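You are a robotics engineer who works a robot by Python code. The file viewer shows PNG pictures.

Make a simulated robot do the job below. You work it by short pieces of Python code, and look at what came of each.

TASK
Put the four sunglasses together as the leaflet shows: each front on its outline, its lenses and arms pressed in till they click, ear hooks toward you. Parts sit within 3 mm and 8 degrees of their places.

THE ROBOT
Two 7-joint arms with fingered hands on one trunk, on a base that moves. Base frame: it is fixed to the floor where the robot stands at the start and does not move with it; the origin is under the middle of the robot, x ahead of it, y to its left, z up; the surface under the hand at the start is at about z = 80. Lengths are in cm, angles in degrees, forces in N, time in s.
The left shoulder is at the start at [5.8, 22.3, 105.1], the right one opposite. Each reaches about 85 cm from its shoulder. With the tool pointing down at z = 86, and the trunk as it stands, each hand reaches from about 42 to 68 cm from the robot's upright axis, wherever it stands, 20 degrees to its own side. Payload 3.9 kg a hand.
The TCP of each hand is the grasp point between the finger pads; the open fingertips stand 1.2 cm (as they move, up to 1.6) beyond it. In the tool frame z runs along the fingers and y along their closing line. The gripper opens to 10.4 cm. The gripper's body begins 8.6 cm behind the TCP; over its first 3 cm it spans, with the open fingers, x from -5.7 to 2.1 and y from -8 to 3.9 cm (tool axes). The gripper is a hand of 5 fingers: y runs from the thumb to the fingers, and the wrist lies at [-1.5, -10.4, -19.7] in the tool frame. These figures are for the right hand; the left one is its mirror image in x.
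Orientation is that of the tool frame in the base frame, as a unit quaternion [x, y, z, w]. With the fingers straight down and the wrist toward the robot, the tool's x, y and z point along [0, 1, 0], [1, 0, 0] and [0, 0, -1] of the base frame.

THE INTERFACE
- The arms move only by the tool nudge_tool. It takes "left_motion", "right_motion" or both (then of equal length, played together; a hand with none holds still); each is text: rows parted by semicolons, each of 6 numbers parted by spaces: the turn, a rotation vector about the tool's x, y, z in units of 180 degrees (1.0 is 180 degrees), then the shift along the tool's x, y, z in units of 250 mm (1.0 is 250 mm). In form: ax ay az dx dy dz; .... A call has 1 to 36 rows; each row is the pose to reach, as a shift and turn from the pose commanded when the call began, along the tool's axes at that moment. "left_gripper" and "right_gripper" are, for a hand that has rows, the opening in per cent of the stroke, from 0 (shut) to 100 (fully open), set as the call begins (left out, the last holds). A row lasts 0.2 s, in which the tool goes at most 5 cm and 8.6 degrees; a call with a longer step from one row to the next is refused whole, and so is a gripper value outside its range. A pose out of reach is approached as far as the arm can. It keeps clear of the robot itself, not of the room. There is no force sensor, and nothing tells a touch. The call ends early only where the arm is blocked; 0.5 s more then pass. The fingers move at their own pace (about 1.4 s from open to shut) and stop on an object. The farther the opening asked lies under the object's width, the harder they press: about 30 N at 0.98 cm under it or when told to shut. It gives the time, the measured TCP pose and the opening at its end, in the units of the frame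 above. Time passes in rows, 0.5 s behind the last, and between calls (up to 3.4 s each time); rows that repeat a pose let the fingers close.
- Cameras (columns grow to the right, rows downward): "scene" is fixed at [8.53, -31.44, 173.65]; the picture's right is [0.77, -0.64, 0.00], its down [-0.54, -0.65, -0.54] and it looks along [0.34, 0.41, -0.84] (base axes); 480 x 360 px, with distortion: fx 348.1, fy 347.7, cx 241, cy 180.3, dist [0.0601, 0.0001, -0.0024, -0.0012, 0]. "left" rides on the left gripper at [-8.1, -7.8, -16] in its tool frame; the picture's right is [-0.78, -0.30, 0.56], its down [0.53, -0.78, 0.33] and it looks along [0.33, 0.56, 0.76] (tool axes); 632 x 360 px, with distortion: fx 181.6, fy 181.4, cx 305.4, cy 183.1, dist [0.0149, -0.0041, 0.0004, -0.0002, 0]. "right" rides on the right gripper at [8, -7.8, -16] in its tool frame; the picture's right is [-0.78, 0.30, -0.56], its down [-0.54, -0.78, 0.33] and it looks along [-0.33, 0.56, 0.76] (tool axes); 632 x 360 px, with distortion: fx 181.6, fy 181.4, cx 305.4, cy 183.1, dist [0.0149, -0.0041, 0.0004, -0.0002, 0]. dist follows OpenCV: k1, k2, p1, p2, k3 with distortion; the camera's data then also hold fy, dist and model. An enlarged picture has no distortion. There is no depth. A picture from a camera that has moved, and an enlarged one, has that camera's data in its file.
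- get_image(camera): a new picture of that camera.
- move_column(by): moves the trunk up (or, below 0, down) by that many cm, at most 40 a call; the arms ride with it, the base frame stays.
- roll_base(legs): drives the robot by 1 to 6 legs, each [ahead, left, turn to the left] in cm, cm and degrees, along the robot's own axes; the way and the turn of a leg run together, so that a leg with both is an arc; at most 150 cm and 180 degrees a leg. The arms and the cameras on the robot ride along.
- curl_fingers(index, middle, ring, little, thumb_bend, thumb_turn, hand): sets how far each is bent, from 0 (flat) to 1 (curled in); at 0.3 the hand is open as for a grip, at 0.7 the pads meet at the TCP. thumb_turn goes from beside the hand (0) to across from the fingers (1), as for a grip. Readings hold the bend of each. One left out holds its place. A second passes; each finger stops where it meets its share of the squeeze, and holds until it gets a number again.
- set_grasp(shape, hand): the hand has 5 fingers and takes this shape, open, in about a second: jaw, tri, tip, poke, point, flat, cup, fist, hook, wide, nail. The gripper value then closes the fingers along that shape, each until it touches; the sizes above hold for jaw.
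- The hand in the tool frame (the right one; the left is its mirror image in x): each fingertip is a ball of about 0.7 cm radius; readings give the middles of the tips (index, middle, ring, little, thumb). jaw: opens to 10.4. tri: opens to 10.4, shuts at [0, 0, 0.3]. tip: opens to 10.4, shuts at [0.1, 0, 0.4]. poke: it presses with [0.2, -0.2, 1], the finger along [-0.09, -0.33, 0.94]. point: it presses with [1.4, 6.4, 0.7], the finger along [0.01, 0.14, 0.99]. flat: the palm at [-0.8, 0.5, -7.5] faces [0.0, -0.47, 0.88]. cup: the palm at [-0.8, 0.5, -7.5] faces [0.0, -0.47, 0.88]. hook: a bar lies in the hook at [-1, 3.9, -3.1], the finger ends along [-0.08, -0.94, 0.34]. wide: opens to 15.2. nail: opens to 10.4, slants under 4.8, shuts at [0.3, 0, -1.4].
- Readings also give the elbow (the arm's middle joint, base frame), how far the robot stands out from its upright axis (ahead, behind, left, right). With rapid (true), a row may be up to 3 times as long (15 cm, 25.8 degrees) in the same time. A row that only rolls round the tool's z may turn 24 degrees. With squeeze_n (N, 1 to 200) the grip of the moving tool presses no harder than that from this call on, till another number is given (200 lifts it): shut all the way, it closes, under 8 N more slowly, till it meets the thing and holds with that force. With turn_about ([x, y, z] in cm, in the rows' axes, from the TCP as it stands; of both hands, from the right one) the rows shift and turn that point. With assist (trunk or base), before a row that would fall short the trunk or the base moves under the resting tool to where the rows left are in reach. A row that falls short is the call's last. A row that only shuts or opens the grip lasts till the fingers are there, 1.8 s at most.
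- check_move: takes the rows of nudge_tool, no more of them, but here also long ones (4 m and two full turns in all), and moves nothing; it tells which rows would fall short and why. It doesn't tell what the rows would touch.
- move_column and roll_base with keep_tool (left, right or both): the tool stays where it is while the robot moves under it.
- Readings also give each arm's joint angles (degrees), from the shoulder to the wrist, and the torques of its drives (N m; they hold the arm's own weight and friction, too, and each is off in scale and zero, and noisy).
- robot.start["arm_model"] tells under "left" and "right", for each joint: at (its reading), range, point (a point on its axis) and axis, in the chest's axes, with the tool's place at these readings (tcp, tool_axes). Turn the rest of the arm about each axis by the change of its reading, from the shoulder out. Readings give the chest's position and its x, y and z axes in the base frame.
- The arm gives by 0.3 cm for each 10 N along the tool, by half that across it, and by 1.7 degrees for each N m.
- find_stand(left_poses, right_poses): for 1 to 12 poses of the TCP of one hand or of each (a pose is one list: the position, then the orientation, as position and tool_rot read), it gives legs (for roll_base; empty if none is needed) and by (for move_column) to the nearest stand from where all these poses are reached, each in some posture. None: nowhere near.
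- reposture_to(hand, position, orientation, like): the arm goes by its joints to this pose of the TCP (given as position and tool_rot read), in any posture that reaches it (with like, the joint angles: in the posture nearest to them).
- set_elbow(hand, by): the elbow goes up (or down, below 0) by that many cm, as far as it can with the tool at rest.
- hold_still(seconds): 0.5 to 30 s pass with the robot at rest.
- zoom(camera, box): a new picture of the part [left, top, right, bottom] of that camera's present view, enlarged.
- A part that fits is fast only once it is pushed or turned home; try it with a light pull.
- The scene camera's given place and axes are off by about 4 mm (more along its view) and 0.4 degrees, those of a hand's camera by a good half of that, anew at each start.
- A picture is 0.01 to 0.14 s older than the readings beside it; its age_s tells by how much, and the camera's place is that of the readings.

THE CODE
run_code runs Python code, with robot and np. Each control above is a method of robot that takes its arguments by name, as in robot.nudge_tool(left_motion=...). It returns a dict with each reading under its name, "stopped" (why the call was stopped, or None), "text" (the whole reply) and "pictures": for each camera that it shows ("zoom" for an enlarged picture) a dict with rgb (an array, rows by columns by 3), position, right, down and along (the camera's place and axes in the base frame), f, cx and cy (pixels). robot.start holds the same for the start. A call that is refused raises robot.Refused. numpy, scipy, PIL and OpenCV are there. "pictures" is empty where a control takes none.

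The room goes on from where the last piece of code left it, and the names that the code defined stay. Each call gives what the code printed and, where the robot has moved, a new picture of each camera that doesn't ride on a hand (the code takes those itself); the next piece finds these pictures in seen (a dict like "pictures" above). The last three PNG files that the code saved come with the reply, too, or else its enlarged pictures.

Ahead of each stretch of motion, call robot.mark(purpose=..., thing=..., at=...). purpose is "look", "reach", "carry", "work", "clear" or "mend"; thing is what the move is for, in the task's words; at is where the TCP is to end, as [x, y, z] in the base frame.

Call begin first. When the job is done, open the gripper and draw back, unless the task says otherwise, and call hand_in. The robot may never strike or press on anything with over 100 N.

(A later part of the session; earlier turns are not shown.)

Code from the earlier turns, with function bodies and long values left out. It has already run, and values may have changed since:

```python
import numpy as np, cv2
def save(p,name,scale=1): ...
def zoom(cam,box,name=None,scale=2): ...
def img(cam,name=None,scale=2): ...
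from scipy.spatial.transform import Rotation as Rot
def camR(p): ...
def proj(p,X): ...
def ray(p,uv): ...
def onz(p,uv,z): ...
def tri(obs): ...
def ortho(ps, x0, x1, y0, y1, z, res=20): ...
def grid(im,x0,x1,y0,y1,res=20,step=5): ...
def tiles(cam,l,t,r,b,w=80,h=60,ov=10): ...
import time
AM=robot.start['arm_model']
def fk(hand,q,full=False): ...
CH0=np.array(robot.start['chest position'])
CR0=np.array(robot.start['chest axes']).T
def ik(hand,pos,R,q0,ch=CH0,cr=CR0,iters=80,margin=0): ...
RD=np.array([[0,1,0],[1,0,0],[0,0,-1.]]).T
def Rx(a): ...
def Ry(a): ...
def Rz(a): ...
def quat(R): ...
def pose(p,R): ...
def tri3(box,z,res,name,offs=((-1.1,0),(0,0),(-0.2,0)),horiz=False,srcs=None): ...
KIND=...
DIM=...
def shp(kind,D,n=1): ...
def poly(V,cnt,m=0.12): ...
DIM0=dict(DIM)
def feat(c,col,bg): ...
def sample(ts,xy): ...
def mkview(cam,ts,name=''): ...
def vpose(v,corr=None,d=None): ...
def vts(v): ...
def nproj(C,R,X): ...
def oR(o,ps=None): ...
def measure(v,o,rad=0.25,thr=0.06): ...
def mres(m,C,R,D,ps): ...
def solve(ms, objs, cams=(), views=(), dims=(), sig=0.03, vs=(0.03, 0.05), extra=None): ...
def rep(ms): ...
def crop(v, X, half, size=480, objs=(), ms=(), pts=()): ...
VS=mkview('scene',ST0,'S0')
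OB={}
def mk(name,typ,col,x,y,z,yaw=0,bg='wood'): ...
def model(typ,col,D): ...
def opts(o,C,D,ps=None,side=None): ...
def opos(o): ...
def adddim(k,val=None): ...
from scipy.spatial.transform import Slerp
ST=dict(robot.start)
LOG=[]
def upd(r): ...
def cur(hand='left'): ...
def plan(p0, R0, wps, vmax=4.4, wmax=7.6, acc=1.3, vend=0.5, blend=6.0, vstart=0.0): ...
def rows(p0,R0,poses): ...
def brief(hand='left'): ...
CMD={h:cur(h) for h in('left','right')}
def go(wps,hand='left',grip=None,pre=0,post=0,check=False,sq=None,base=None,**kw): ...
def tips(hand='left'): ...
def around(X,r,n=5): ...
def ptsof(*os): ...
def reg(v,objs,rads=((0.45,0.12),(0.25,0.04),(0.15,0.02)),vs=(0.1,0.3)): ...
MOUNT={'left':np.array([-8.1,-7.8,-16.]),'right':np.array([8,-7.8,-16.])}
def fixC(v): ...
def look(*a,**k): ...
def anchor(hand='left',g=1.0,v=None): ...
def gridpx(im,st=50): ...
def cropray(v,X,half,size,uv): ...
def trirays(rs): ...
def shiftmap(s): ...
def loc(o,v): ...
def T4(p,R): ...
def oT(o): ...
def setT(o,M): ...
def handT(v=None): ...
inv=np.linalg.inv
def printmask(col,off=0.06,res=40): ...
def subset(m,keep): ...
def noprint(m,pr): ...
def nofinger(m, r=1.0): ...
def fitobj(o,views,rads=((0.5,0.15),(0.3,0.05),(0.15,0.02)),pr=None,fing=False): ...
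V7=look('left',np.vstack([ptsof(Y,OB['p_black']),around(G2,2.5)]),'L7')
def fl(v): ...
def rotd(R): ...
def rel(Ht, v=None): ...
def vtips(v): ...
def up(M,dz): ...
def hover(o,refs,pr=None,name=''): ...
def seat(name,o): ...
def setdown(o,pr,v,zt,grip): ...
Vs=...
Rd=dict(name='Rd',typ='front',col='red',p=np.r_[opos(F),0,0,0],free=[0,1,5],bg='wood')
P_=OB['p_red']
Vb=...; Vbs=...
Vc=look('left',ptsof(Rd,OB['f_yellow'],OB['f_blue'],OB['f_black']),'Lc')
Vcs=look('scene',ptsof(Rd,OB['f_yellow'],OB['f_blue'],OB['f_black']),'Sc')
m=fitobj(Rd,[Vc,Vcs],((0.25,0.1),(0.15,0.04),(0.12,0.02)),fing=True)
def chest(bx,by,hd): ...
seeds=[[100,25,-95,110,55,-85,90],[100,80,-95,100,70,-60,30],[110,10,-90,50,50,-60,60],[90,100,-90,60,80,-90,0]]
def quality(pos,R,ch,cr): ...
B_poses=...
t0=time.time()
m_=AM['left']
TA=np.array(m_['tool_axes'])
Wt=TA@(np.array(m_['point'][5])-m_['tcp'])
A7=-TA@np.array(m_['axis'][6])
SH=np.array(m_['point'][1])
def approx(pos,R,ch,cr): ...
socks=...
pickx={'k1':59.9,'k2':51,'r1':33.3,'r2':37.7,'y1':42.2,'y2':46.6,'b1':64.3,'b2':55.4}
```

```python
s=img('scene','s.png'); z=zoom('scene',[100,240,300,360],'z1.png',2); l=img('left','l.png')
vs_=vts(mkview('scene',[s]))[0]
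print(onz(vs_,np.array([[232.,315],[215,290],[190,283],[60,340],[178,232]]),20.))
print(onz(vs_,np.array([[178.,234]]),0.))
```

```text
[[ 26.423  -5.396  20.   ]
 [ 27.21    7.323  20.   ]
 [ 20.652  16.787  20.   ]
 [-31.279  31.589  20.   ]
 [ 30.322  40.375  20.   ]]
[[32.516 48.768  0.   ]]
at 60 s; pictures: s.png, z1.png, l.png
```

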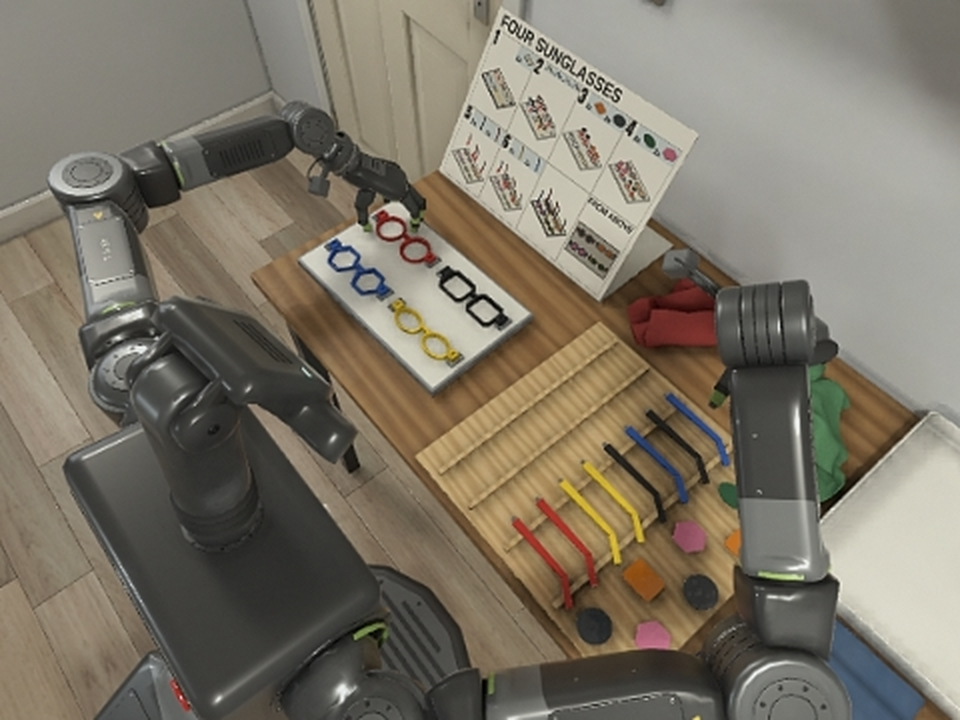

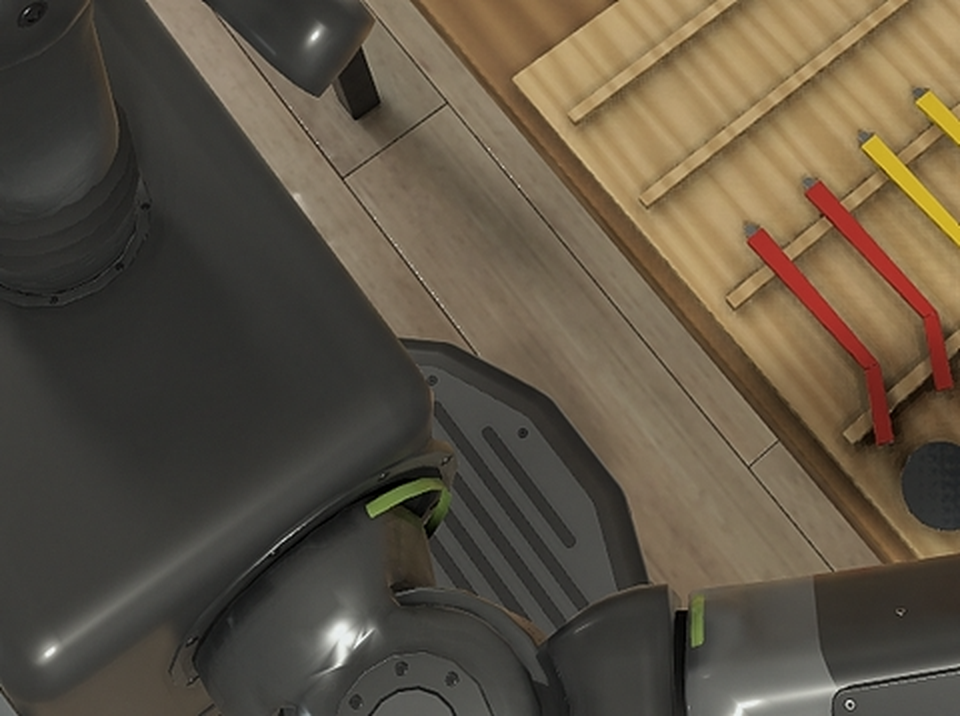

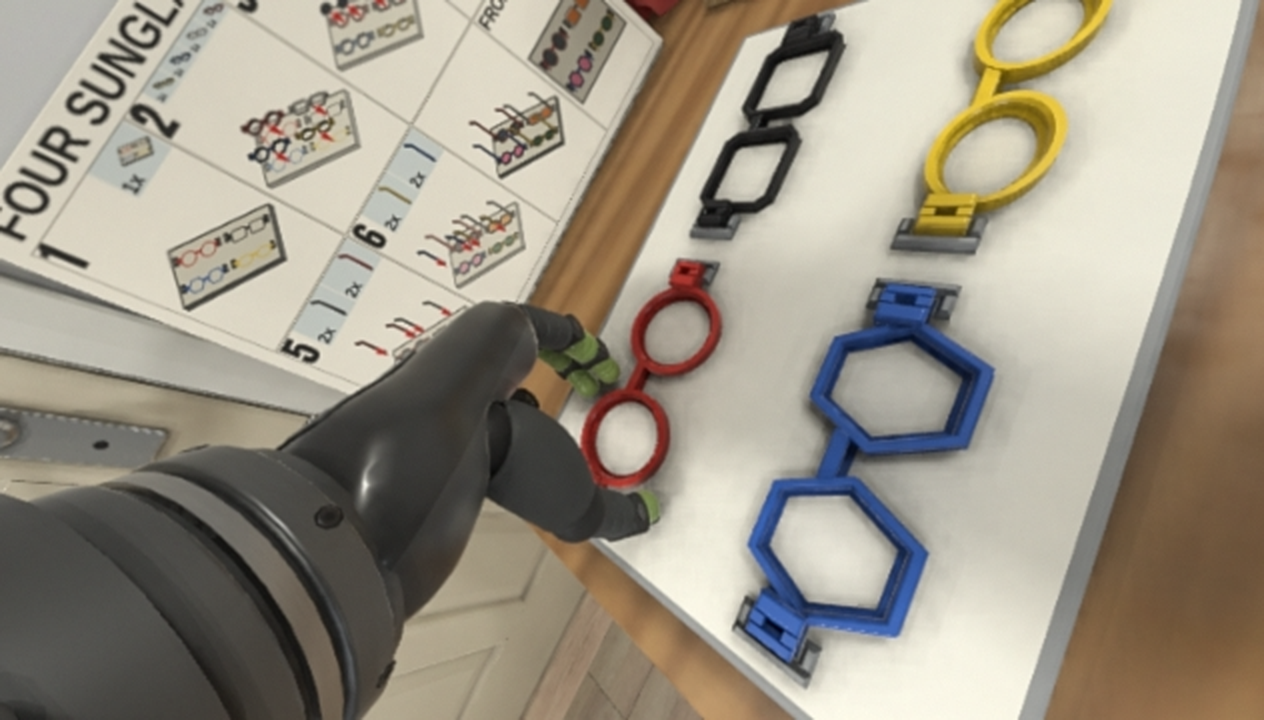

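```python
def go2(wl,wr,**kw):
    pl=plan(*CMD['left'],wl,**kw); pr=plan(*CMD['right'],wr,**kw); n=max(len(pl),len(pr))
    pl+=[pl[-1]]*(n-len(pl)); pr+=[pr[-1]]*(n-len(pr))
    a=dict(left_motion=rows(*CMD['left'],pl),right_motion=rows(*CMD['right'],pr))
    c=robot.check_move(**a); print(c['text'][:200]); assert 'every row' in c['text']
    r=upd(robot.nudge_tool(**a)); CMD['left']=pl[-1]; CMD['right']=pr[-1]; brief('left'); brief('right'); return r
robot.mark(purpose='reach',thing='orange lens',at=fl(opos(OB['l2'])+[0,0,0.3]))
p0=CMD['left'][0]
go2([(p0+[0,0,3.5],None,2.0),(np.array([44,20,89.]),Rz(0)@RD)],[(np.array([53,-28,111.]),RD)],blend=3)
r=upd(robot.roll_base(legs=[[2.0,-15.0,-15.0]])); print(r['text'])
```

```text
every row is in reach
left fingertips at the last pose, as now bent (base frame): [[47.9, 19.0, 88.5], [47.9, 20.8, 88.5], [43.4, 22.5, 94.5], [43.3, 23.6, 95.1], [40.1, 19.9, 88.6]]
right fingertips 
left t 63.2 pos [44.25 19.97 89.13] rot [-0.08 -0.08 -0.24] w 6.43 stop None q [114.7, 60.8, -97.6, 134.7, 62.9, -78.8, 77.1]
right t 63.2 pos [ 53.02 -27.95 111.07] rot [0. 0. 0.] w 10.38 stop None q [114.1, 50.8, -59.8, 95.3, -103.2, 103.2, -140.8]
time_s: 65.1
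left_position: [47.77, -7.07, 89.1]
left_tool_rot: [0.793, 0.609, 0.001, 0.001]
left_gripper_width: 6.43
left_shape: tri
left_bend: [0.45, 0.46, 0.95, 0.96, 0.45, 0.99]
left_fingertips: [[-0.9, 3.9, 0.44], [0.93, 3.91, 0.43], [2.5, -0.69, -5.47], [3.58, -0.85, -6.06], [0.02, -4.01, 0.29]]
left_joint angles: [114.7, 60.8, -97.6, 134.8, 62.8, -78.9, 77.2]
left_joint torques: [9.67, -2.08, 7.83, -1.23, -0.56, 0.29, 0.02]
left_elbow: [34.96, 27.51, 109.08]
right_position: [44.26, -55.62, 110.95]
right_tool_rot: [0.791, 0.612, -0.001, -0.003]
right_gripper_width: 10.37
right_shape: jaw
right_bend: [0.3, 0.3, 0.3, 0.3, 0.3, 0.97]
right_fingertips: [[0.64, 5.79, 0.24], [-1.08, 5.93, 0.37], [-2.82, 5.87, 0.02], [-4.3, 5.66, -1.92], [0.0, -5.84, 0.21]]
right_joint angles: [114.1, 50.8, -59.8, 95.4, -103.2, 103.3, -140.7]
right_joint torques: [11.81, -1.99, 7.77, -0.99, -0.31, -0.73, 0.09]
right_elbow: [14.13, -66.87, 111.38]
trunk travel left (down, up): [-17.3, 21.8]
robot x, y, heading: [-0.1, -15.08, -14.7]
stands out: [60.5, 42.4, 56.3, 54.5]
chest position: [2.01, -15.69, 105.5]
chest axes: [[0.9538, -0.2473, -0.1707], [0.2512, 0.9679, 0.0011], [0.165, -0.0439, 0.9853]]
at 65 s; pictures: scene
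```

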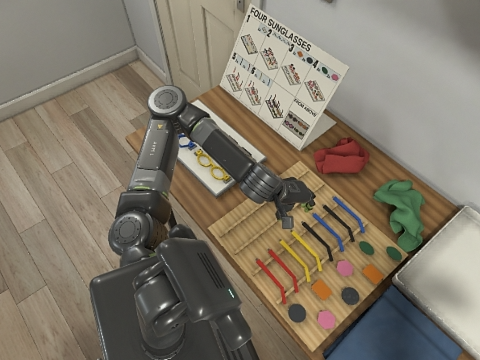

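```python
CMD['right']=cur('right')
LN=[OB['l%d'%i] for i in range(8)]; AR=[OB['a%d'%i] for i in range(8)]
Vg=look('left',ptsof(*LN,*AR),'Lg'); Vgs=look('scene',ptsof(*LN,*AR),'Sg'); Vgr=look('right',ptsof(*LN),'Rg'); print(len(Vg['ts']),len(Vgr['ts']))
anchor(v=Vg)
m=reg(Vg,AR,vs=(0.3,0.3)); print(Vg['R'].T@Vg['d'][:3],Vg['d'][3:],rep(m))
for o in LN:
    q=dict(o,p=o['p'].copy()); m=fitobj(q,[Vgs],((0.4,0.1),(0.2,0.04),(0.12,0.02))); print(o['name'],o['col'],opos(q),q['p'][5].round(2),opos(q)-opos(o),rep(m))
save(Vg['ts'][-1],'l.png',2); save(Vgr['ts'][-1],'r.png',2)
save(crop(Vgs,[48,-29,82],(20,13),1400,LN),'o1.png')
```

```text
23 8
[ 0.109 -0.082 -0.127] [-0.031  0.042 -0.152] a0/Lg 55/61 0.025; a1/Lg 61/61 0.014; a2/Lg 53/61 0.034; a3/Lg 57/61 0.009; a4/Lg 61/61 0.033; a5/Lg 61/61 0.013; a6/Lg 48/61 0.014; a7/Lg 61/61 0.007;
l0 dark [ 32.009 -26.007  81.896] 0.0 [0.01  0.019 0.   ] l0/Sg 32/32 0.005;
l1 pink [ 36.51  -31.733  81.896] 0.03 [ 0.06  -0.083  0.   ] l1/Sg 30/30 0.003;
l2 orange [ 41.031 -25.99   81.896] -0.66 [0.047 0.044 0.   ] l2/Sg 32/32 0.018;
l3 dark [ 45.539 -31.749  81.896] 0.0 [0.004 0.02  0.   ] l3/Sg 32/32 0.009;
l4 pink [ 50.053 -26.043  81.896] -0.07 [-0.011  0.007  0.   ] l4/Sg 30/30 0.007;
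l5 orange [ 54.572 -31.771  81.896] -0.46 [-0.009  0.044  0.   ] l5/Sg 32/32 0.024;
l6 green [ 59.148 -26.06   81.896] 0.15 [0.041 0.028 0.   ] l6/Sg 32/32 0.004;
l7 green [ 63.663 -31.802  81.896] -0.48 [0.05  0.036 0.   ] l7/Sg 32/32 0.005;
at 65 s; pictures: l.png, r.png, o1.png
```

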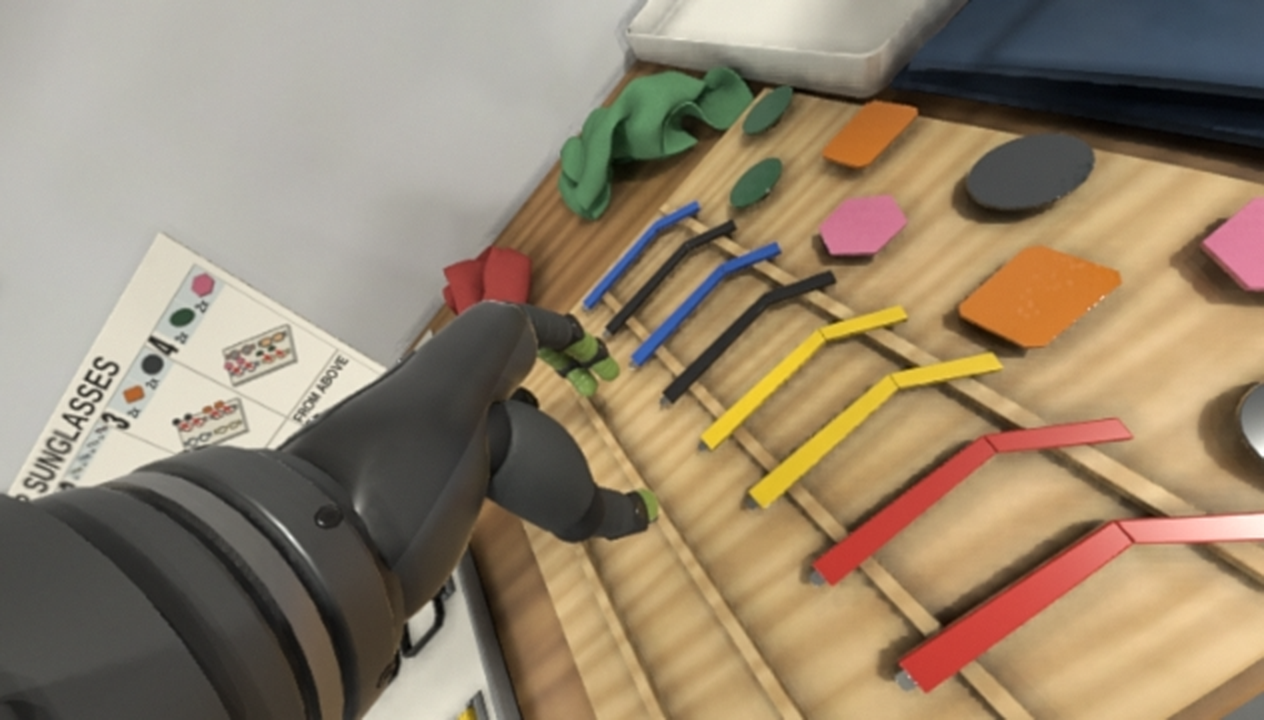

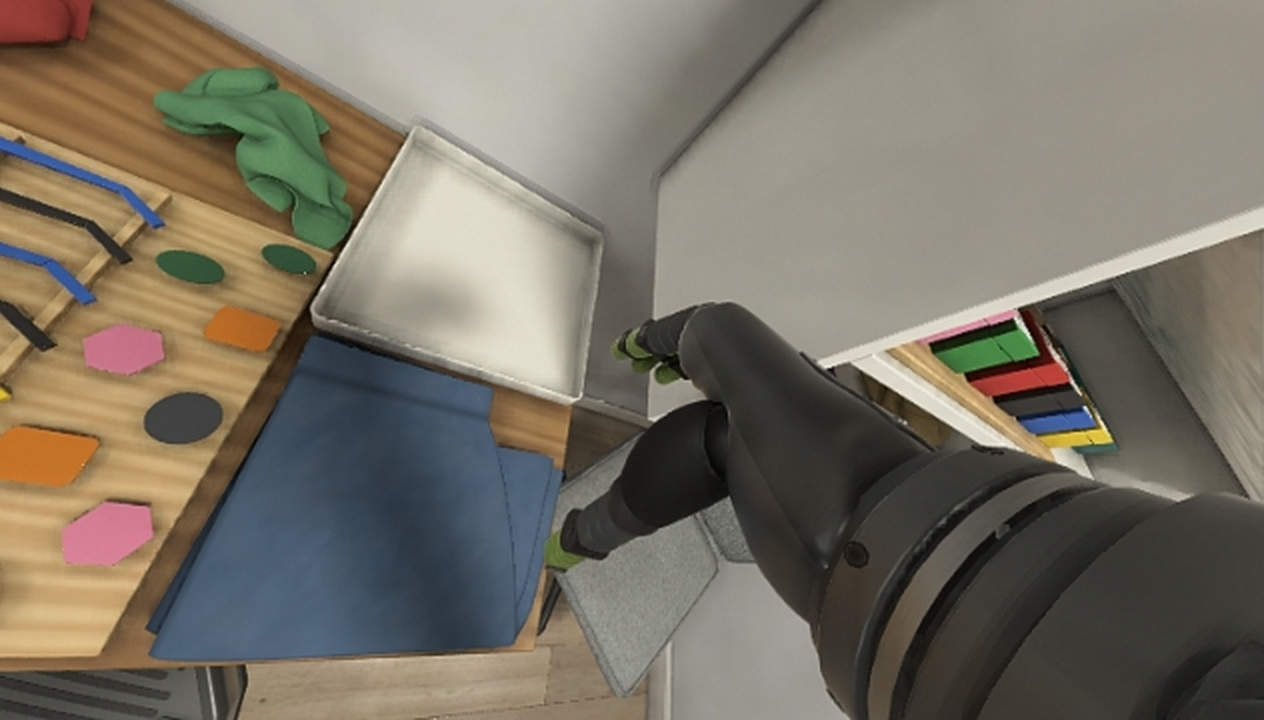

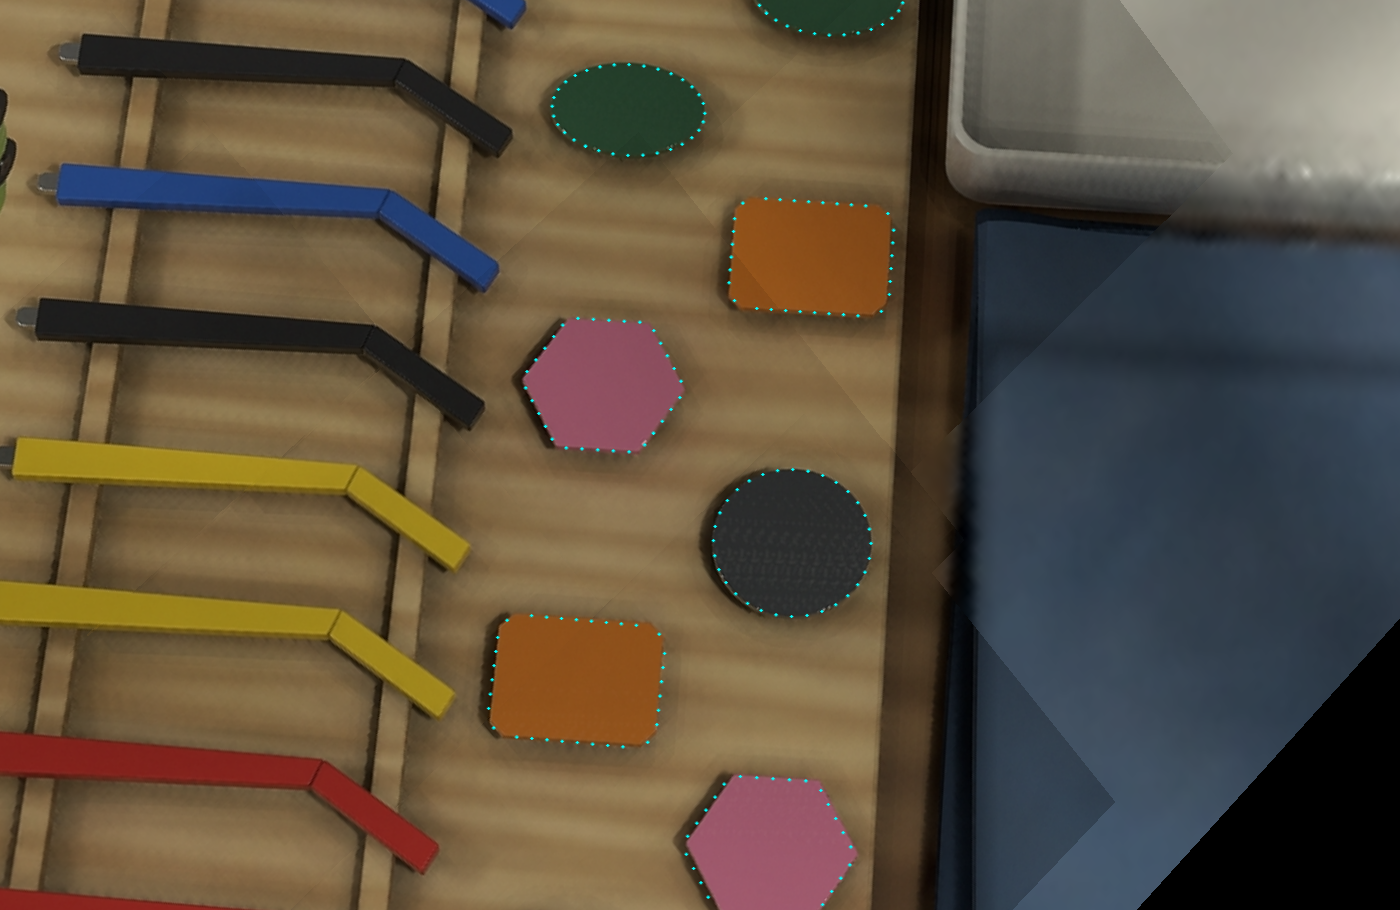

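```python
for o in LN: fitobj(o,[Vgs],((0.2,0.04),(0.12,0.02)))
m=reg(Vgr,[LN[i] for i in(1,2,3,4,5,6,7)],vs=(0.2,0.2)); print(Vgr['R'].T@Vgr['d'][:3],Vgr['d'][3:],rep(m))
save(np.vstack([np.hstack([crop(v,opos(LN[i]),(3,2.2),500,[LN[i]]) for i in(2,3,4)]) for v in(Vg,Vgr)]),'o1.png')
X=opos(LN[4])+[-2.05,1.19,0]; X2=opos(LN[2])+[-1.6,2.2,0]
save(np.hstack([gridpx(crop(Vg,X,1.2,600)),gridpx(crop(Vg,X2,1.2,600))]),'o2.png'); print(vpose(Vg)[0]-X,vpose(Vg)[0]-X2)
```

```text
[-0.122 -0.023  0.101] [ 0.064 -0.05  -0.206] l1/Rg 30/30 0.013; l2/Rg 19/32 0.027; l3/Rg 32/32 0.014; l4/Rg 30/30 0.034; l5/Rg 32/32 0.030; l6/Rg 32/32 0.004; l7/Rg 32/32 0.011;
[-10.086  11.679  23.461] [-1.516 10.616 23.461]
at 65 s; pictures: o1.png, o2.png
```

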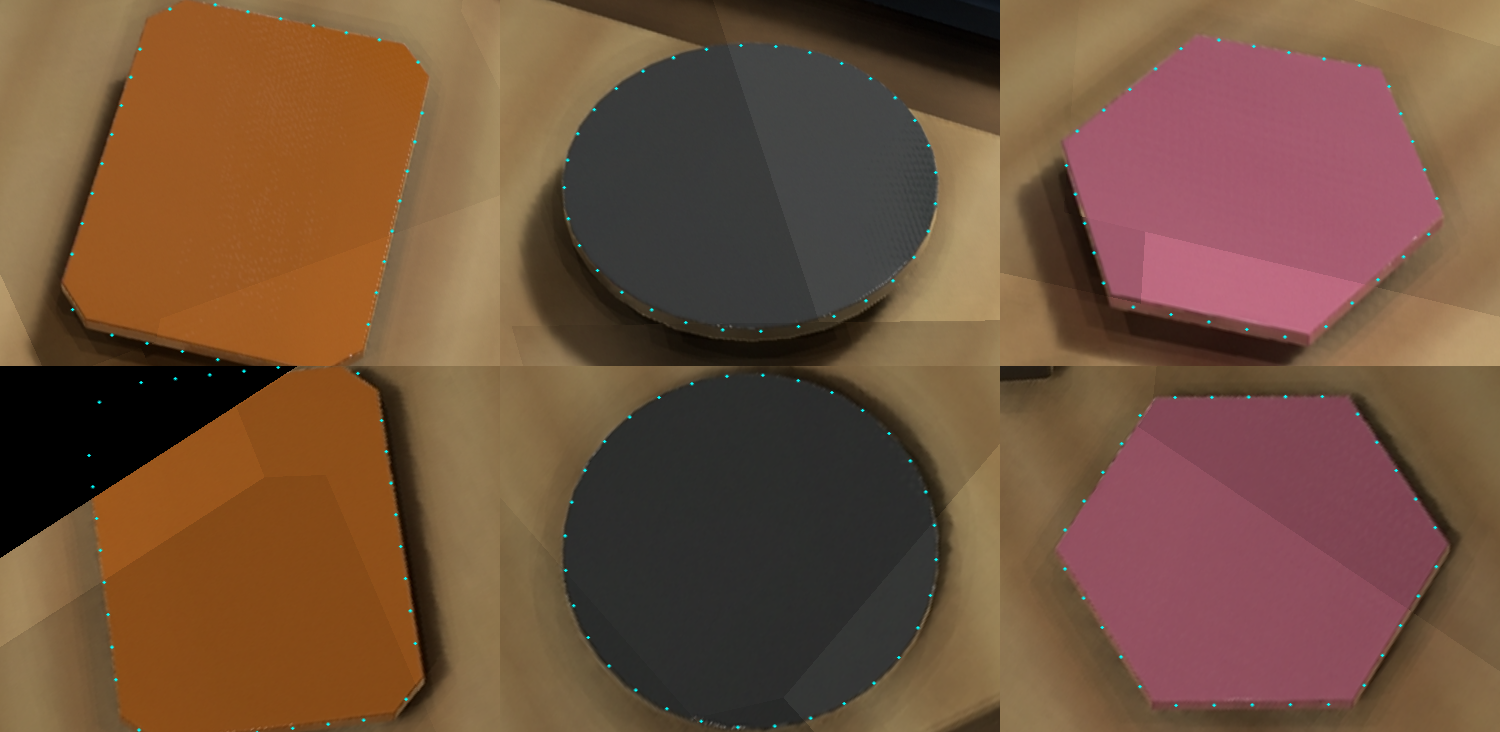

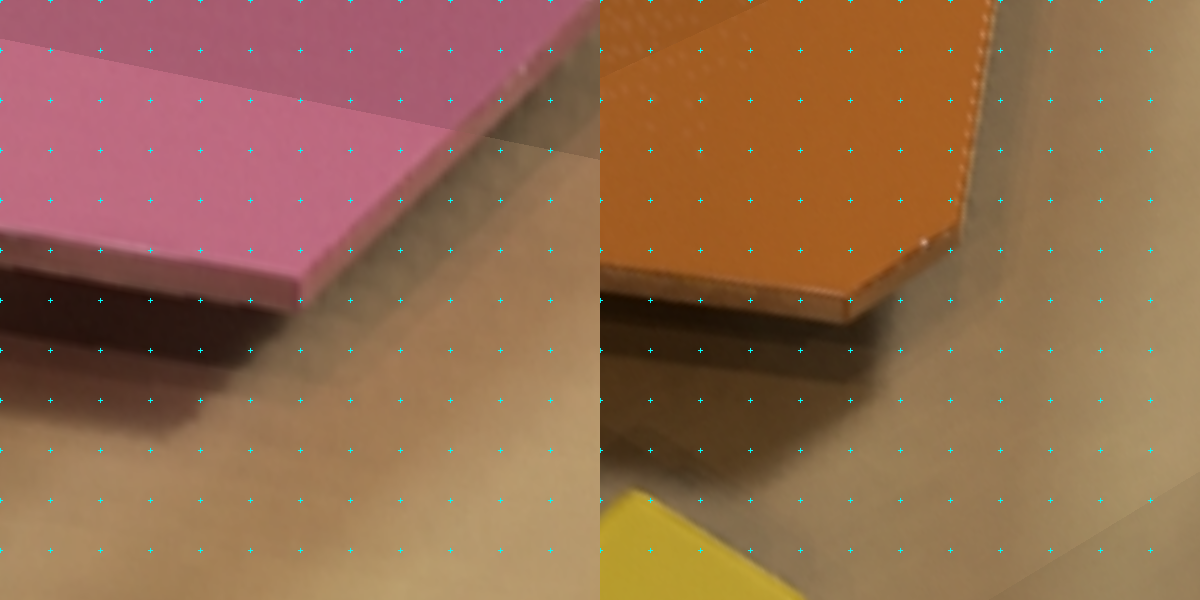

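```python
DIM['zlens']+=DIM['lt']; DIM0['zlens']=DIM['zlens']; DIM['lt']=DIM0['lt']=0.0
ld=['zlens','b_round@dark','b_hex@pink','a_hex@pink','a@green','b_oval@green','a@orange','b_rect@orange']
ms=[measure(v,o,0.15) for v in(Vgs,Vg,Vgr) for o in LN]+[measure(v,o,0.15) for v in(Vgs,Vg) for o in AR[1::2]]
ms=solve(ms,LN,views=[Vg,Vgr],dims=ld,sig=0.02,vs=(0.15,0.15)); print({k:round(DIM[k],3) for k in ld})
for o in LN: print(o['name'],opos(o),o['p'][5].round(2))
WID={'orange':3.56,'dark':4.5,'pink':4.08,'green':3.05}
def lensgrasp(o,yaw=0):
    R=Rz(o['p'][5]*(o['col']!='dark')+yaw)@Ry(-1.0)@RD
    return T4(opos(o)+[0,0,-0.14+0.35],R)
def settle_view(refs,extra=(),name='L',vs=(0.2,0.12)):
    v=look('left',np.vstack([ptsof(*refs)]+list(extra)),name)
    for rad,sg in((0.45,0.12),(0.25,0.04),(0.15,0.02)): m0=solve([nofinger(measure(v,a,rad)) for a in refs],[],views=[v],sig=sg,vs=vs)
    print('view',v['R'].T@v['d'][:3],v['d'][3:],rep(m0)); v['ms']=m0; return v
TRAY={o['name']:o for o in LN+AR}
def near(X,n=5,skip=()):
    return sorted([o for o in TRAY.values() if o['name'] not in skip],key=lambda o:np.linalg.norm(ptsof(o).mean(0)-np.array(X)-[0,-3,0]))[:n]
def reach_lens(o,via=(),yaw=0):
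    G=lensgrasp(o,yaw); robot.mark(purpose='reach',thing=o['col']+' lens',at=fl(G[:3,3]))
    w=list(via)+[(G[:3,3]+[0,0,4],G[:3,:3]),(G[:3,3]+[0,0,1.6],None,1.2)]
    r=go(w,blend=4,vend=0.3,check=True); assert 'every row' in r['text']
    go(w,blend=4,vend=0.3,grip=WID[o['col']]+1.2); anchor(g=0.3)
    v=settle_view(near(opos(o),6),[around(tips()[0],1),around(tips()[4],1)])
    print('hand-G',handT(v)[:3,3]-G[:3,3]); save(crop(v,G[:3,3],(7,5),900,[o],v['ms'],pts=vtips(v)),'o1.png'); return G,v
print(Ry(-1.0)@RD@np.array([[0,3,0.4],[0,-3,0.3]]).T)
G,v=reach_lens(LN[2])
```

```text
{'zlens': 81.968, 'b_round@dark': 2.241, 'b_hex@pink': 2.051, 'a_hex@pink': 2.365, 'a@green': 2.286, 'b_oval@green': 1.544, 'a@orange': 2.32, 'b_rect@orange': 1.814}
l0 [ 32.002 -26.006  81.968] 0.0
l1 [ 36.495 -31.736  81.968] -0.07
l2 [ 41.037 -26.011  81.968] -0.5
l3 [ 45.532 -31.751  81.968] 0.0
l4 [ 50.062 -26.044  81.968] -0.04
l5 [ 54.563 -31.778  81.968] -0.01
l6 [ 59.118 -26.065  81.968] -0.16
l7 [ 63.626 -31.806  81.968] -0.37
[[ 3.007 -2.994]
 [ 0.     0.   ]
 [-0.348 -0.352]]
10 rows: every row is in reach
left fingertips at the last pose, as now bent (base frame): [[45.0, -26.9, 83.4], [45.0, -25.1, 83.4], [40.4, -23.4, 89.2], [40.3, -22.3, 89.8], [37.1, -25.9, 83.4]]
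left t 67.5 pos [ 41.   -26.06  83.74] rot [ 0.08 -1.05 -0.65] w 4.81 stop None q [106.9, 12.9, -99.1, 120.5, 59.7, -100.1, 120.7]
   10 rows; off the command by [-0.037 -0.049 -0.038] [ 0.09 -0.05 -0.15]
view [-0.091 -0.169 -0.147] [-0.095 -0.011 -0.129] l2/L 27/32 0.020; l3/L 32/32 0.004; l1/L 30/30 0.007; l4/L 14/30 0.013; l0/L 32/32 0.008;
hand-G [-0.1   -0.229  1.424]
at 68 s; pictures: scene, o1.png
```

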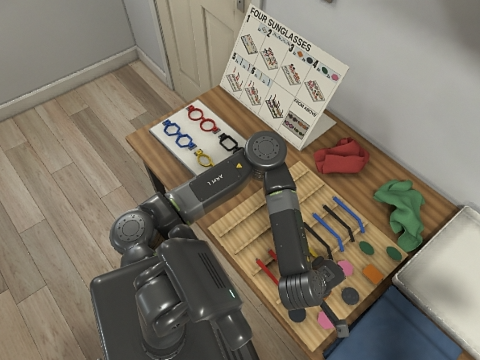

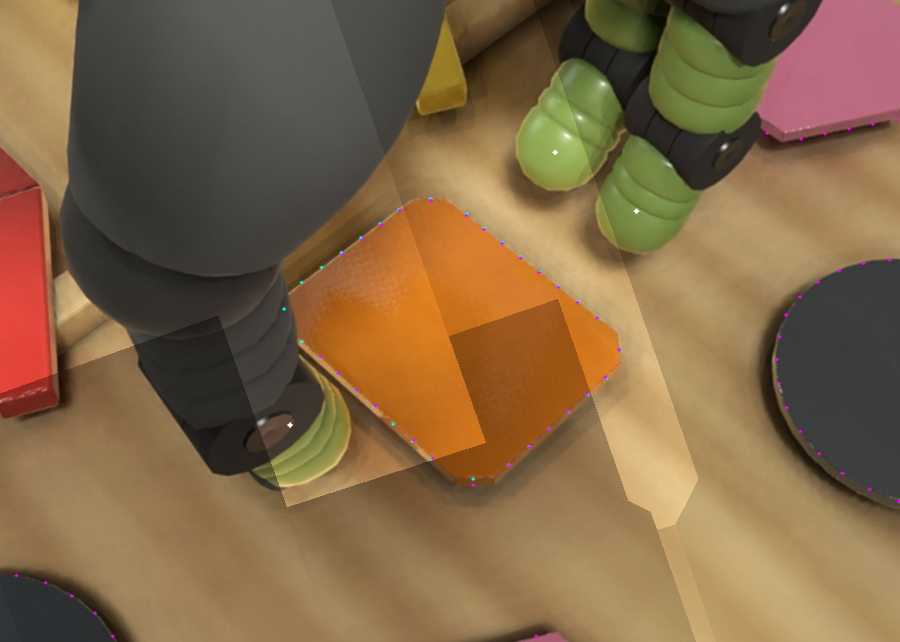

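```python
def grab_lens(o,G,v,sq=3):
    p,R=rel(G,v); go([(p,R,0.6)],vend=0.25)
    refs=near(opos(o),5,skip=[o['name']])
    v=settle_view(refs,[ptsof(o)]); e=handT(v)[:3,3]-G[:3,3]; print('hand-G',e)
    if abs(e[2])>0.12 or abs(e[1])>0.25:
        p,R=rel(G,v); go([(p,CMD['left'][1],0.3)],vend=0.2); v=settle_view(refs,[ptsof(o)]); print('hand-G',handT(v)[:3,3]-G[:3,3])
    go([],grip=0,sq=sq,post=2); print(ST['left_fingertips'])
    v=settle_view(refs,[ptsof(o),around(tips()[0],1),around(tips()[4],1)])
    L=dict(name='H',typ='lens',col=o['col'],p=np.r_[opos(o),0,0,o['p'][5]],free=[0,1] if o['col']=='dark' else [0,1,5],bg='wood')
    m=fitobj(L,[v],((0.35,0.1),(0.2,0.04),(0.12,0.02)),fing=True); print('lens moved',L['p'][:3]-opos(o),L['p'][5],rep(m)); print('tips on lens',(vtips(v)-opos(L))@oR(L))
    save(crop(v,G[:3,3],(5,4),800,[L],m,pts=vtips(v)),'o0.png'); return L,v
L,v=grab_lens(LN[2],G,v)
```

```text
left t 68.5 pos [ 41.22 -25.77  82.3 ] rot [-0.08 -1.38 -0.16] w 4.81 stop None q [105.4, 13.4, -100.7, 120.9, 57.3, -99.7, 121.8]
   3 rows; off the command by [ 0.094  0.027 -0.043] [ 0.08 -0.29  0.17]
view [-0.088 -0.042 -0.105] [-0.062 -0.    -0.046] l3/L 32/32 0.004; l1/L 30/30 0.007; l4/L 15/30 0.010; l0/L 32/32 0.006;
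hand-G [0.114 0.192 0.023]
left t 69.9 pos [ 41.21 -25.78  82.3 ] rot [-0.08 -1.38 -0.16] w 3.3 stop None q [105.4, 13.3, -100.7, 120.9, 57.3, -99.7, 121.8]
   2 rows; off the command by [ 0.084  0.017 -0.043] [ 0.08 -0.29  0.17]
[[-0.81, 2.33, 0.41], [0.91, 2.33, 0.37], [2.53, -0.72, -5.96], [3.65, -0.82, -6.54], [0.0, -2.53, 0.28]]
view [-0.08  -0.049 -0.103] [-0.065 -0.001 -0.035] l3/L 32/32 0.003; l1/L 30/30 0.007; l4/L 16/30 0.009; l0/L 32/32 0.007;
lens moved [0.077 0.007 0.   ] 0.5915056279973503 H/L 21/32 0.029;
tips on lens [[ 2.363 -0.678 -0.126]
 [ 2.387  1.042 -0.088]
 [-2.487  0.201 -0.098]]
at 70 s; pictures: scene, o0.png
```

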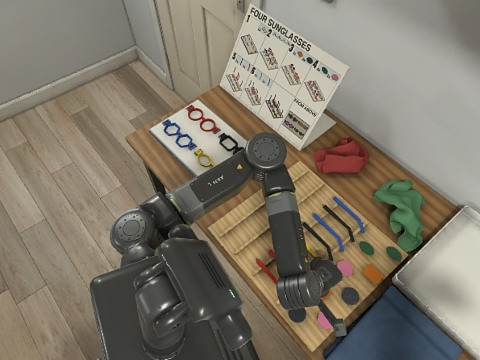

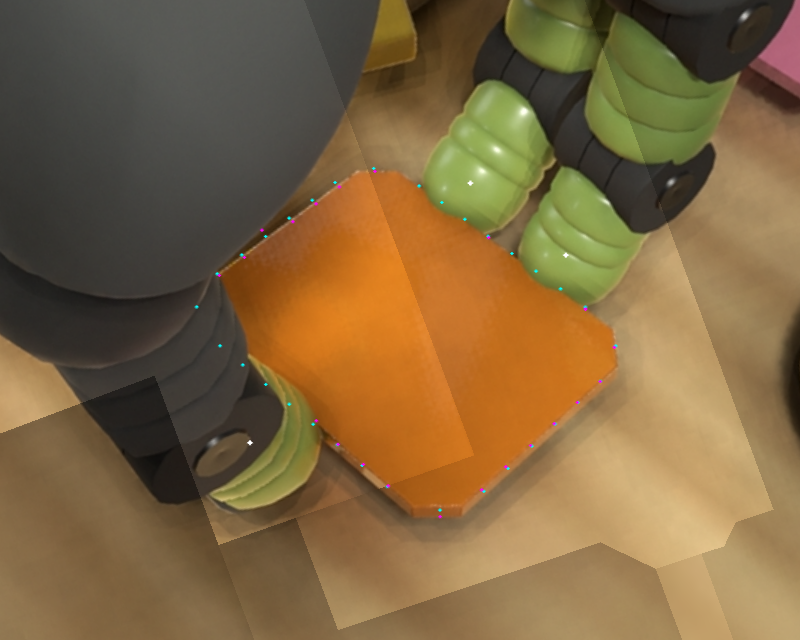

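```python
HO=inv(handT(v))@oT(L); del TRAY['l2']
FR=[OB['f_'+c] for c in('yellow','blue','black','red')]
jd=['T','H','tl']+[k+'@'+c for c in('red','blue','yellow','black') for k in('ro','ri','bx')]
adddim('zjig',DIM['zprint'])
for o in FR: o['zk']='zjig'
for it in range(2):
    ms=[measure(Vcs,o,0.15) for o in FR]+[measure(Vc,o,0.15) for o in FR]+[measure(Vbs,o,0.15) for o in FR[:3]]+[measure(Vb,o,0.15) for o in FR[:3]]+[measure(V7,FR[0],0.15),measure(V7,OB['p_black'],0.15),measure(Vs,FR[0],0.15),measure(Vs,FR[1],0.15)]
    ms=solve(ms,FR,views=[Vb,Vc,V7],dims=jd,sig=0.02,vs=(0.15,0.15))
print({k:round(DIM[k],3) for k in jd}); print(rep(ms))
for o in FR: print(o['name'],opos(o),o['p'][5].round(2),opos(o)-opos(OB['p_'+o['col']]))
def ringT(F,s,h): return T4(loc(F,[0,s*DIM['yc'],h]),oR(F))
def carry_lens(L,v,F,s,h=2.0):
    HO=inv(handT(v))@oT(L); Ht=ringT(F,s,h)@inv(HO)
    if L['col']=='dark':
        R=Rz(YAWD)@Ry(-1.0)@RD; Ht=T4(ringT(F,s,h)[:3,3]-R@HO[:3,3],R)
    p0=CMD['left'][0]; p,R=Ht[:3,3],Ht[:3,:3]
    w=[(p0+[0,0,3.5],None,1.5),(p+[0,0,2.5],R),(p,R,1.0)]
    mid=(p0+p)/2
    if mid[0]<47: w.insert(1,(np.array([47,mid[1],86.5]),Slerp([0,1],Rot.from_matrix([CMD['left'][1],R]))(0.5).as_matrix()))
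    r=go(w,blend=5,vend=0.3,check=True); assert 'every row' in r['text']
    robot.mark(purpose='carry',thing=L['col']+' lens',at=fl(p-[0,0,0.4])); go(w,blend=5,vend=0.3); anchor(g=0.3); print(ST['left_fingertips'])
    return HO
def see_lens(L,HO,F,s,name='o1.png'):
    refs=sorted(FR,key=lambda o:np.linalg.norm(opos(o)-cur()[0]-[0,-6,0]))[:3]
    setT(L,handT()@HO)
    v=settle_view(refs,[ptsof(L)]); setT(L,handT(v)@HO); pred=L['p'].copy(); vs=look('scene',np.vstack([ptsof(L),ptsof(F)]),'S')
    L.update(bg='white',free=[0,1,2,3,4]+([] if L['col']=='dark' else [5]),pri=pred,sig=[0.3,0.3,0.08,2,2,3])
    m=fitobj(L,[v,vs],((0.25,0.06),(0.15,0.03),(0.1,0.02)),fing=True); Tg=ringT(F,s,0)
    e=inv(Tg)@oT(L); print('lens in ring frame',e[:3,3],rotd(e[:3,:3]),'| predicted',(pred[:3]-Tg[:3,3])@Tg[:3,:3],rep(m))
    save(np.hstack([crop(a,opos(L),(5,4.5),750,[L,F],m) for a in(v,vs)]),name); return v,vs
F=OB['f_black']; s=-1
HO=carry_lens(L,v,F,s); v,vs=see_lens(L,HO,F,s)
```

```text
{'T': 0.631, 'H': 1.085, 'tl': 0.27, 'ro@red': 0.403, 'ri@red': -0.214, 'bx@red': 0.716, 'ro@blue': 0.504, 'ri@blue': -0.135, 'bx@blue': 0.787, 'ro@yellow': 0.462, 'ri@yellow': -0.171, 'bx@yellow': 0.794, 'ro@black': 0.512, 'ri@black': -0.16, 'bx@black': 0.783}
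f_yellow/Sc 124/124 0.012; f_blue/Sc 124/124 0.018; f_black/Sc 130/130 0.009; f_red/Sc 131/131 0.011; f_yellow/Lc 95/124 0.022; f_blue/Lc 124/124 0.014; f_black/Lc 126/130 0.012; f_red/Lc 118/131 0.015; f_yellow/Sb 124/124 0.010; f_blue/Sb 124/124 0.019; f_black/Sb 130/130 0.010; f_yellow/Lb 102/124 0.023; f_blue/Lb 124/124 0.015; f_black/Lb 129/130 0.010; f_yellow/L7 111/124 0.010; p_black/L7 95/110 0.003; f_yellow/Sg 124/124 0.010; f_blue/Sg 124/124 0.016;
f_yellow [42.544 23.553 81.8  ] 3.0 [0.009 0.04  0.   ]
f_blue [41.809 41.19  81.8  ] 2.61 [0.076 0.024 0.   ]
f_black [53.046 24.056 81.8  ] 2.58 [0.081 0.065 0.   ]
f_red [52.175 41.665 81.8  ] 2.26 [0.016 0.013 0.   ]
18 rows: every row is in reach
left fingertips at the last pose, as now bent (base frame): [[55.7, 20.1, 83.6], [55.6, 21.9, 83.6], [52.5, 23.4, 89.9], [52.3, 24.5, 90.4], [50.9, 20.9, 83.6]]
left t 74.6 pos [53.46 20.91 83.93] rot [ 0.   -1.13  1.78] w 3.12 stop None q [109.9, 99.8, -100.6, 119.5, 63.1, -60.1, 42.9]
   18 rows; off the command by [ 0.233  0.046 -0.105] [0.05 0.05 0.02]
[[-0.81, 2.33, 0.41], [0.91, 2.33, 0.37], [2.47, -0.57, -6.08], [3.64, -0.68, -6.62], [0.0, -2.53, 0.28]]
view [ 0.005  0.045 -0.01 ] [-0.018 -0.07   0.025] f_black/L 34/130 0.022; f_yellow/L 64/124 0.015; f_red/L 20/131 0.011;
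lens in ring frame [ 0.155 -0.004  1.822] [ 0.354 -0.952 -1.165] | predicted [0.239 0.058 1.873] H/L 19/32 0.013; H/S 12/32 0.017;
at 75 s; pictures: scene, o1.png
```

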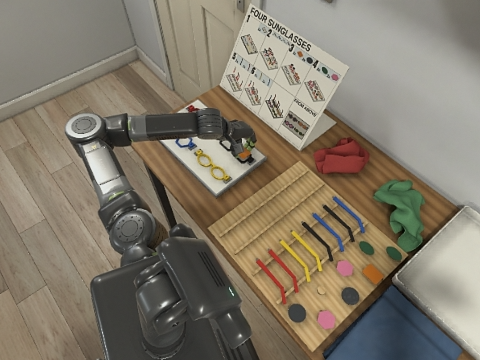

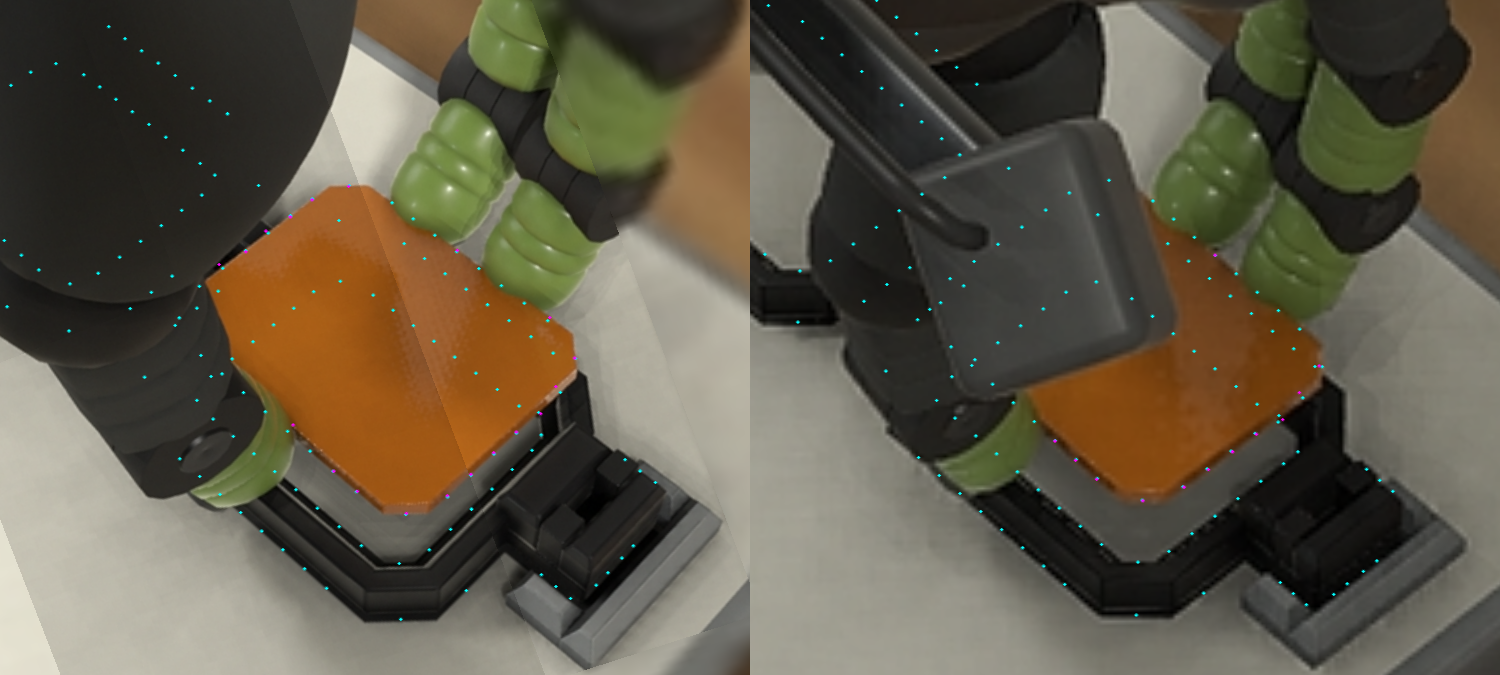

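```python
_model1=model
def model(typ,col,D):
    if typ=='lens':
        suf='@'+col; E=dict(D,**{k[:-len(suf)]:v for k,v in D.items() if k.endswith(suf)}); P,N=shp(KIND[col],E,3)
        return np.c_[P,N,np.zeros((len(P),3))]
    return _model1(typ,col,D)
def nocam(m):
    # scene view: drop points hidden by the left hand's camera or body
    v=m['v']
    if v['cam']!='scene' or not len(m['obs']): return m
    C,R=vpose(v); p,Rt=cur(); B=np.array([MOUNT['left']+[-0.3,-0.5,-0.8],[-5,-8,-17.5],[-2,-8.5,-18],[1.5,-10.4,-19.7],[1,-5,-13],[1,-1,-10]])@Rt.T+p; rr=np.array([2.4,1.2,1.5,5,4,4])
    d=np.c_[m['obs'],np.ones(len(m['obs']))]@R; d/=np.linalg.norm(d,axis=1,keepdims=True)
    return subset(m,(np.linalg.norm(np.cross((B-C)[None],d[:,None]),axis=2)>rr).all(1))
def fitlens(L,views,rads=((0.25,0.06),(0.15,0.03),(0.1,0.02)),fr=0.9):
    for rad,sg in rads:
        ms=[]
        for v_ in views:
            m=nocam(nofinger(measure(v_,L,rad),fr))
            if v_['cam']!='scene' or L['col']!='dark':
                C=vpose(v_)[0]; P,N,_,_=opts(L,C,DIM); d=(C-P)/np.linalg.norm(C-P,axis=1,keepdims=True); m=subset(m,((d*N).sum(1)<0.08)[m['idx']])
            ms.append(m)
        ms=solve(ms,[L],sig=sg)
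    return ms
m=fitlens(L,[v,vs]); e=inv(ringT(F,s,0))@oT(L); print(e[:3,3],rotd(e[:3,:3]),rep(m),L['sd'])
save(np.hstack([crop(a,opos(L),(3.6,3.4),750,[L],m) for a in(v,vs)]),'o1.png')
```

```text
[0.141 0.023 1.865] [-2.024 -1.413 -1.494] H/L 24/96 0.006; H/S 4/96 0.012; [0.05  0.048 0.07  0.931 1.101 0.84 ]
at 75 s; pictures: o1.png
```

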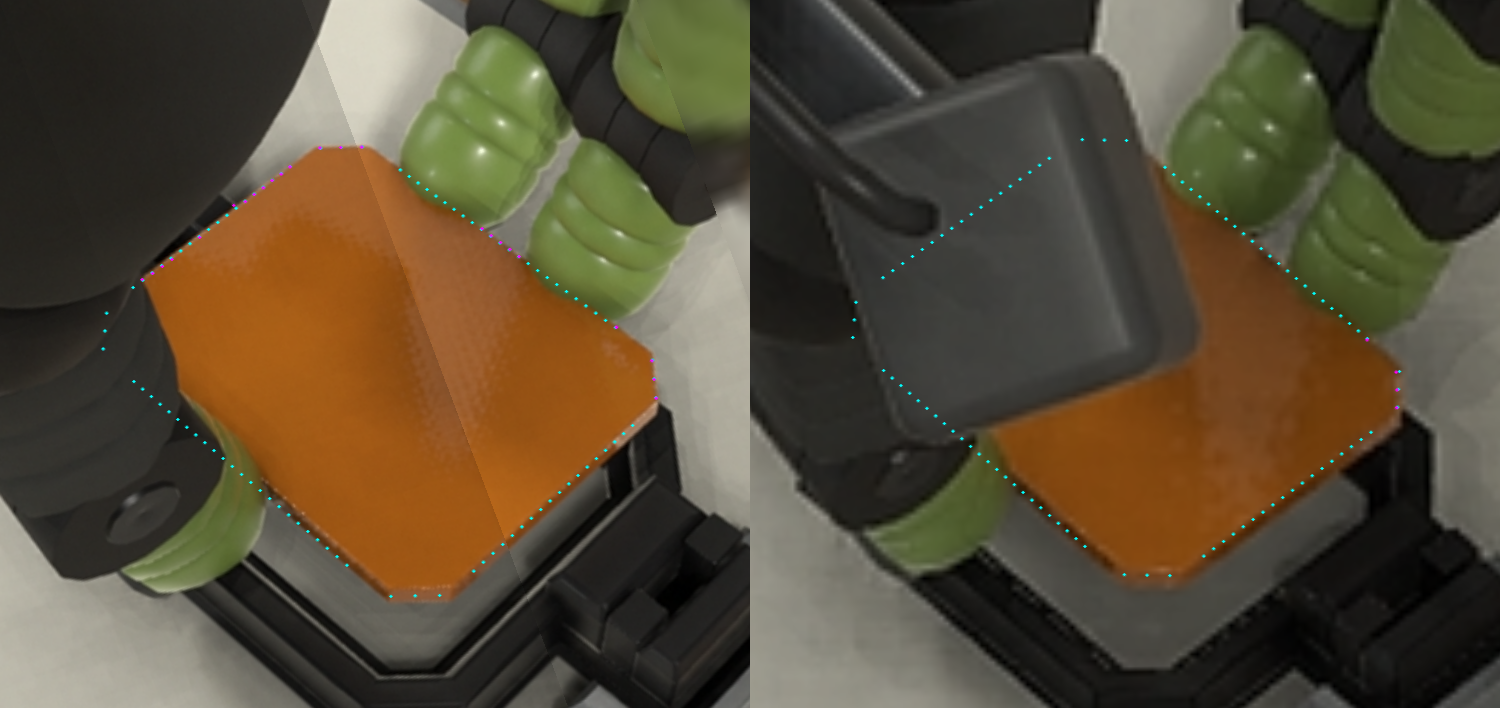

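```python
for k,val in (('b_rect@orange',1.78),('a@orange',2.29),('b_hex@pink',2.035),('a_hex@pink',2.35)): DIM[k]=DIM0[k]=val
def see_lens(L,HO,F,s,name='o1.png'):
    refs=sorted(FR,key=lambda o:np.linalg.norm(opos(o)-cur()[0]-[0,-6,0]))[:3]
    setT(L,handT()@HO)
    v=settle_view(refs,[ptsof(L)]); setT(L,handT(v)@HO); pred=L['p'].copy(); vs=look('scene',ptsof(L),'S')
    L.update(bg='white',free=[0,1,2,3,4]+([] if L['col']=='dark' else [5]),pri=pred,sig=[0.3,0.3,0.04,0.7,0.7,3])
    m=fitlens(L,[v,vs]); Tg=ringT(F,s,0)
    e=inv(Tg)@oT(L); print('lens in ring frame',e[:3,3],rotd(e[:3,:3]),'| predicted',(pred[:3]-Tg[:3,3])@Tg[:3,:3],rep(m))
    save(np.hstack([crop(a,opos(L),(4.4,4),750,[L,F],m) for a in(v,vs)]),name); return v,e
def fix_lens(L,e,F,h,gain=0.9):
    d=oR(F)@np.r_[-gain*e[:2,3],h-e[2,3]]; yaw=0 if L['col']=='dark' else -rotd(e[:3,:3])[2]
    p0,R0=CMD['left']; go([(p0+d,Rz(yaw)@R0,0.3)],vend=0.2)
L['pri']=L['p'].copy(); L['sig']=[0.3,0.3,0.04,0.7,0.7,3]; L['pri'][3:5]=[0,0]
m=fitlens(L,[v,vs]); e=inv(ringT(F,s,0))@oT(L); print(e[:3,3],rotd(e[:3,:3]))
HO=inv(handT(v))@oT(L)
fix_lens(L,e,F,1.56); v,e=see_lens(L,HO,F,s)
```

```text
[0.196 0.006 1.866] [-0.304 -0.209 -0.824]
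left t 75.3 pos [53.09 21.01 83.65] rot [ 0.   -1.13  2.59] w 3.12 stop None q [109.6, 100.1, -100.8, 119.8, 62.5, -60.0, 43.9]
   2 rows; off the command by [-0.031  0.146 -0.047] [ 0.02  0.03 -0.  ]
view [ 0.187  0.049 -0.041] [-0.053 -0.062 -0.014] f_black/L 33/130 0.017; f_yellow/L 67/124 0.012; f_red/L 13/131 0.016;
lens in ring frame [0.035 0.112 1.565] [-0.292  0.067 -0.011] | predicted [0.027 0.116 1.561] H/L 20/96 0.005; H/S 4/96 0.045;
at 75 s; pictures: scene, o1.png
```

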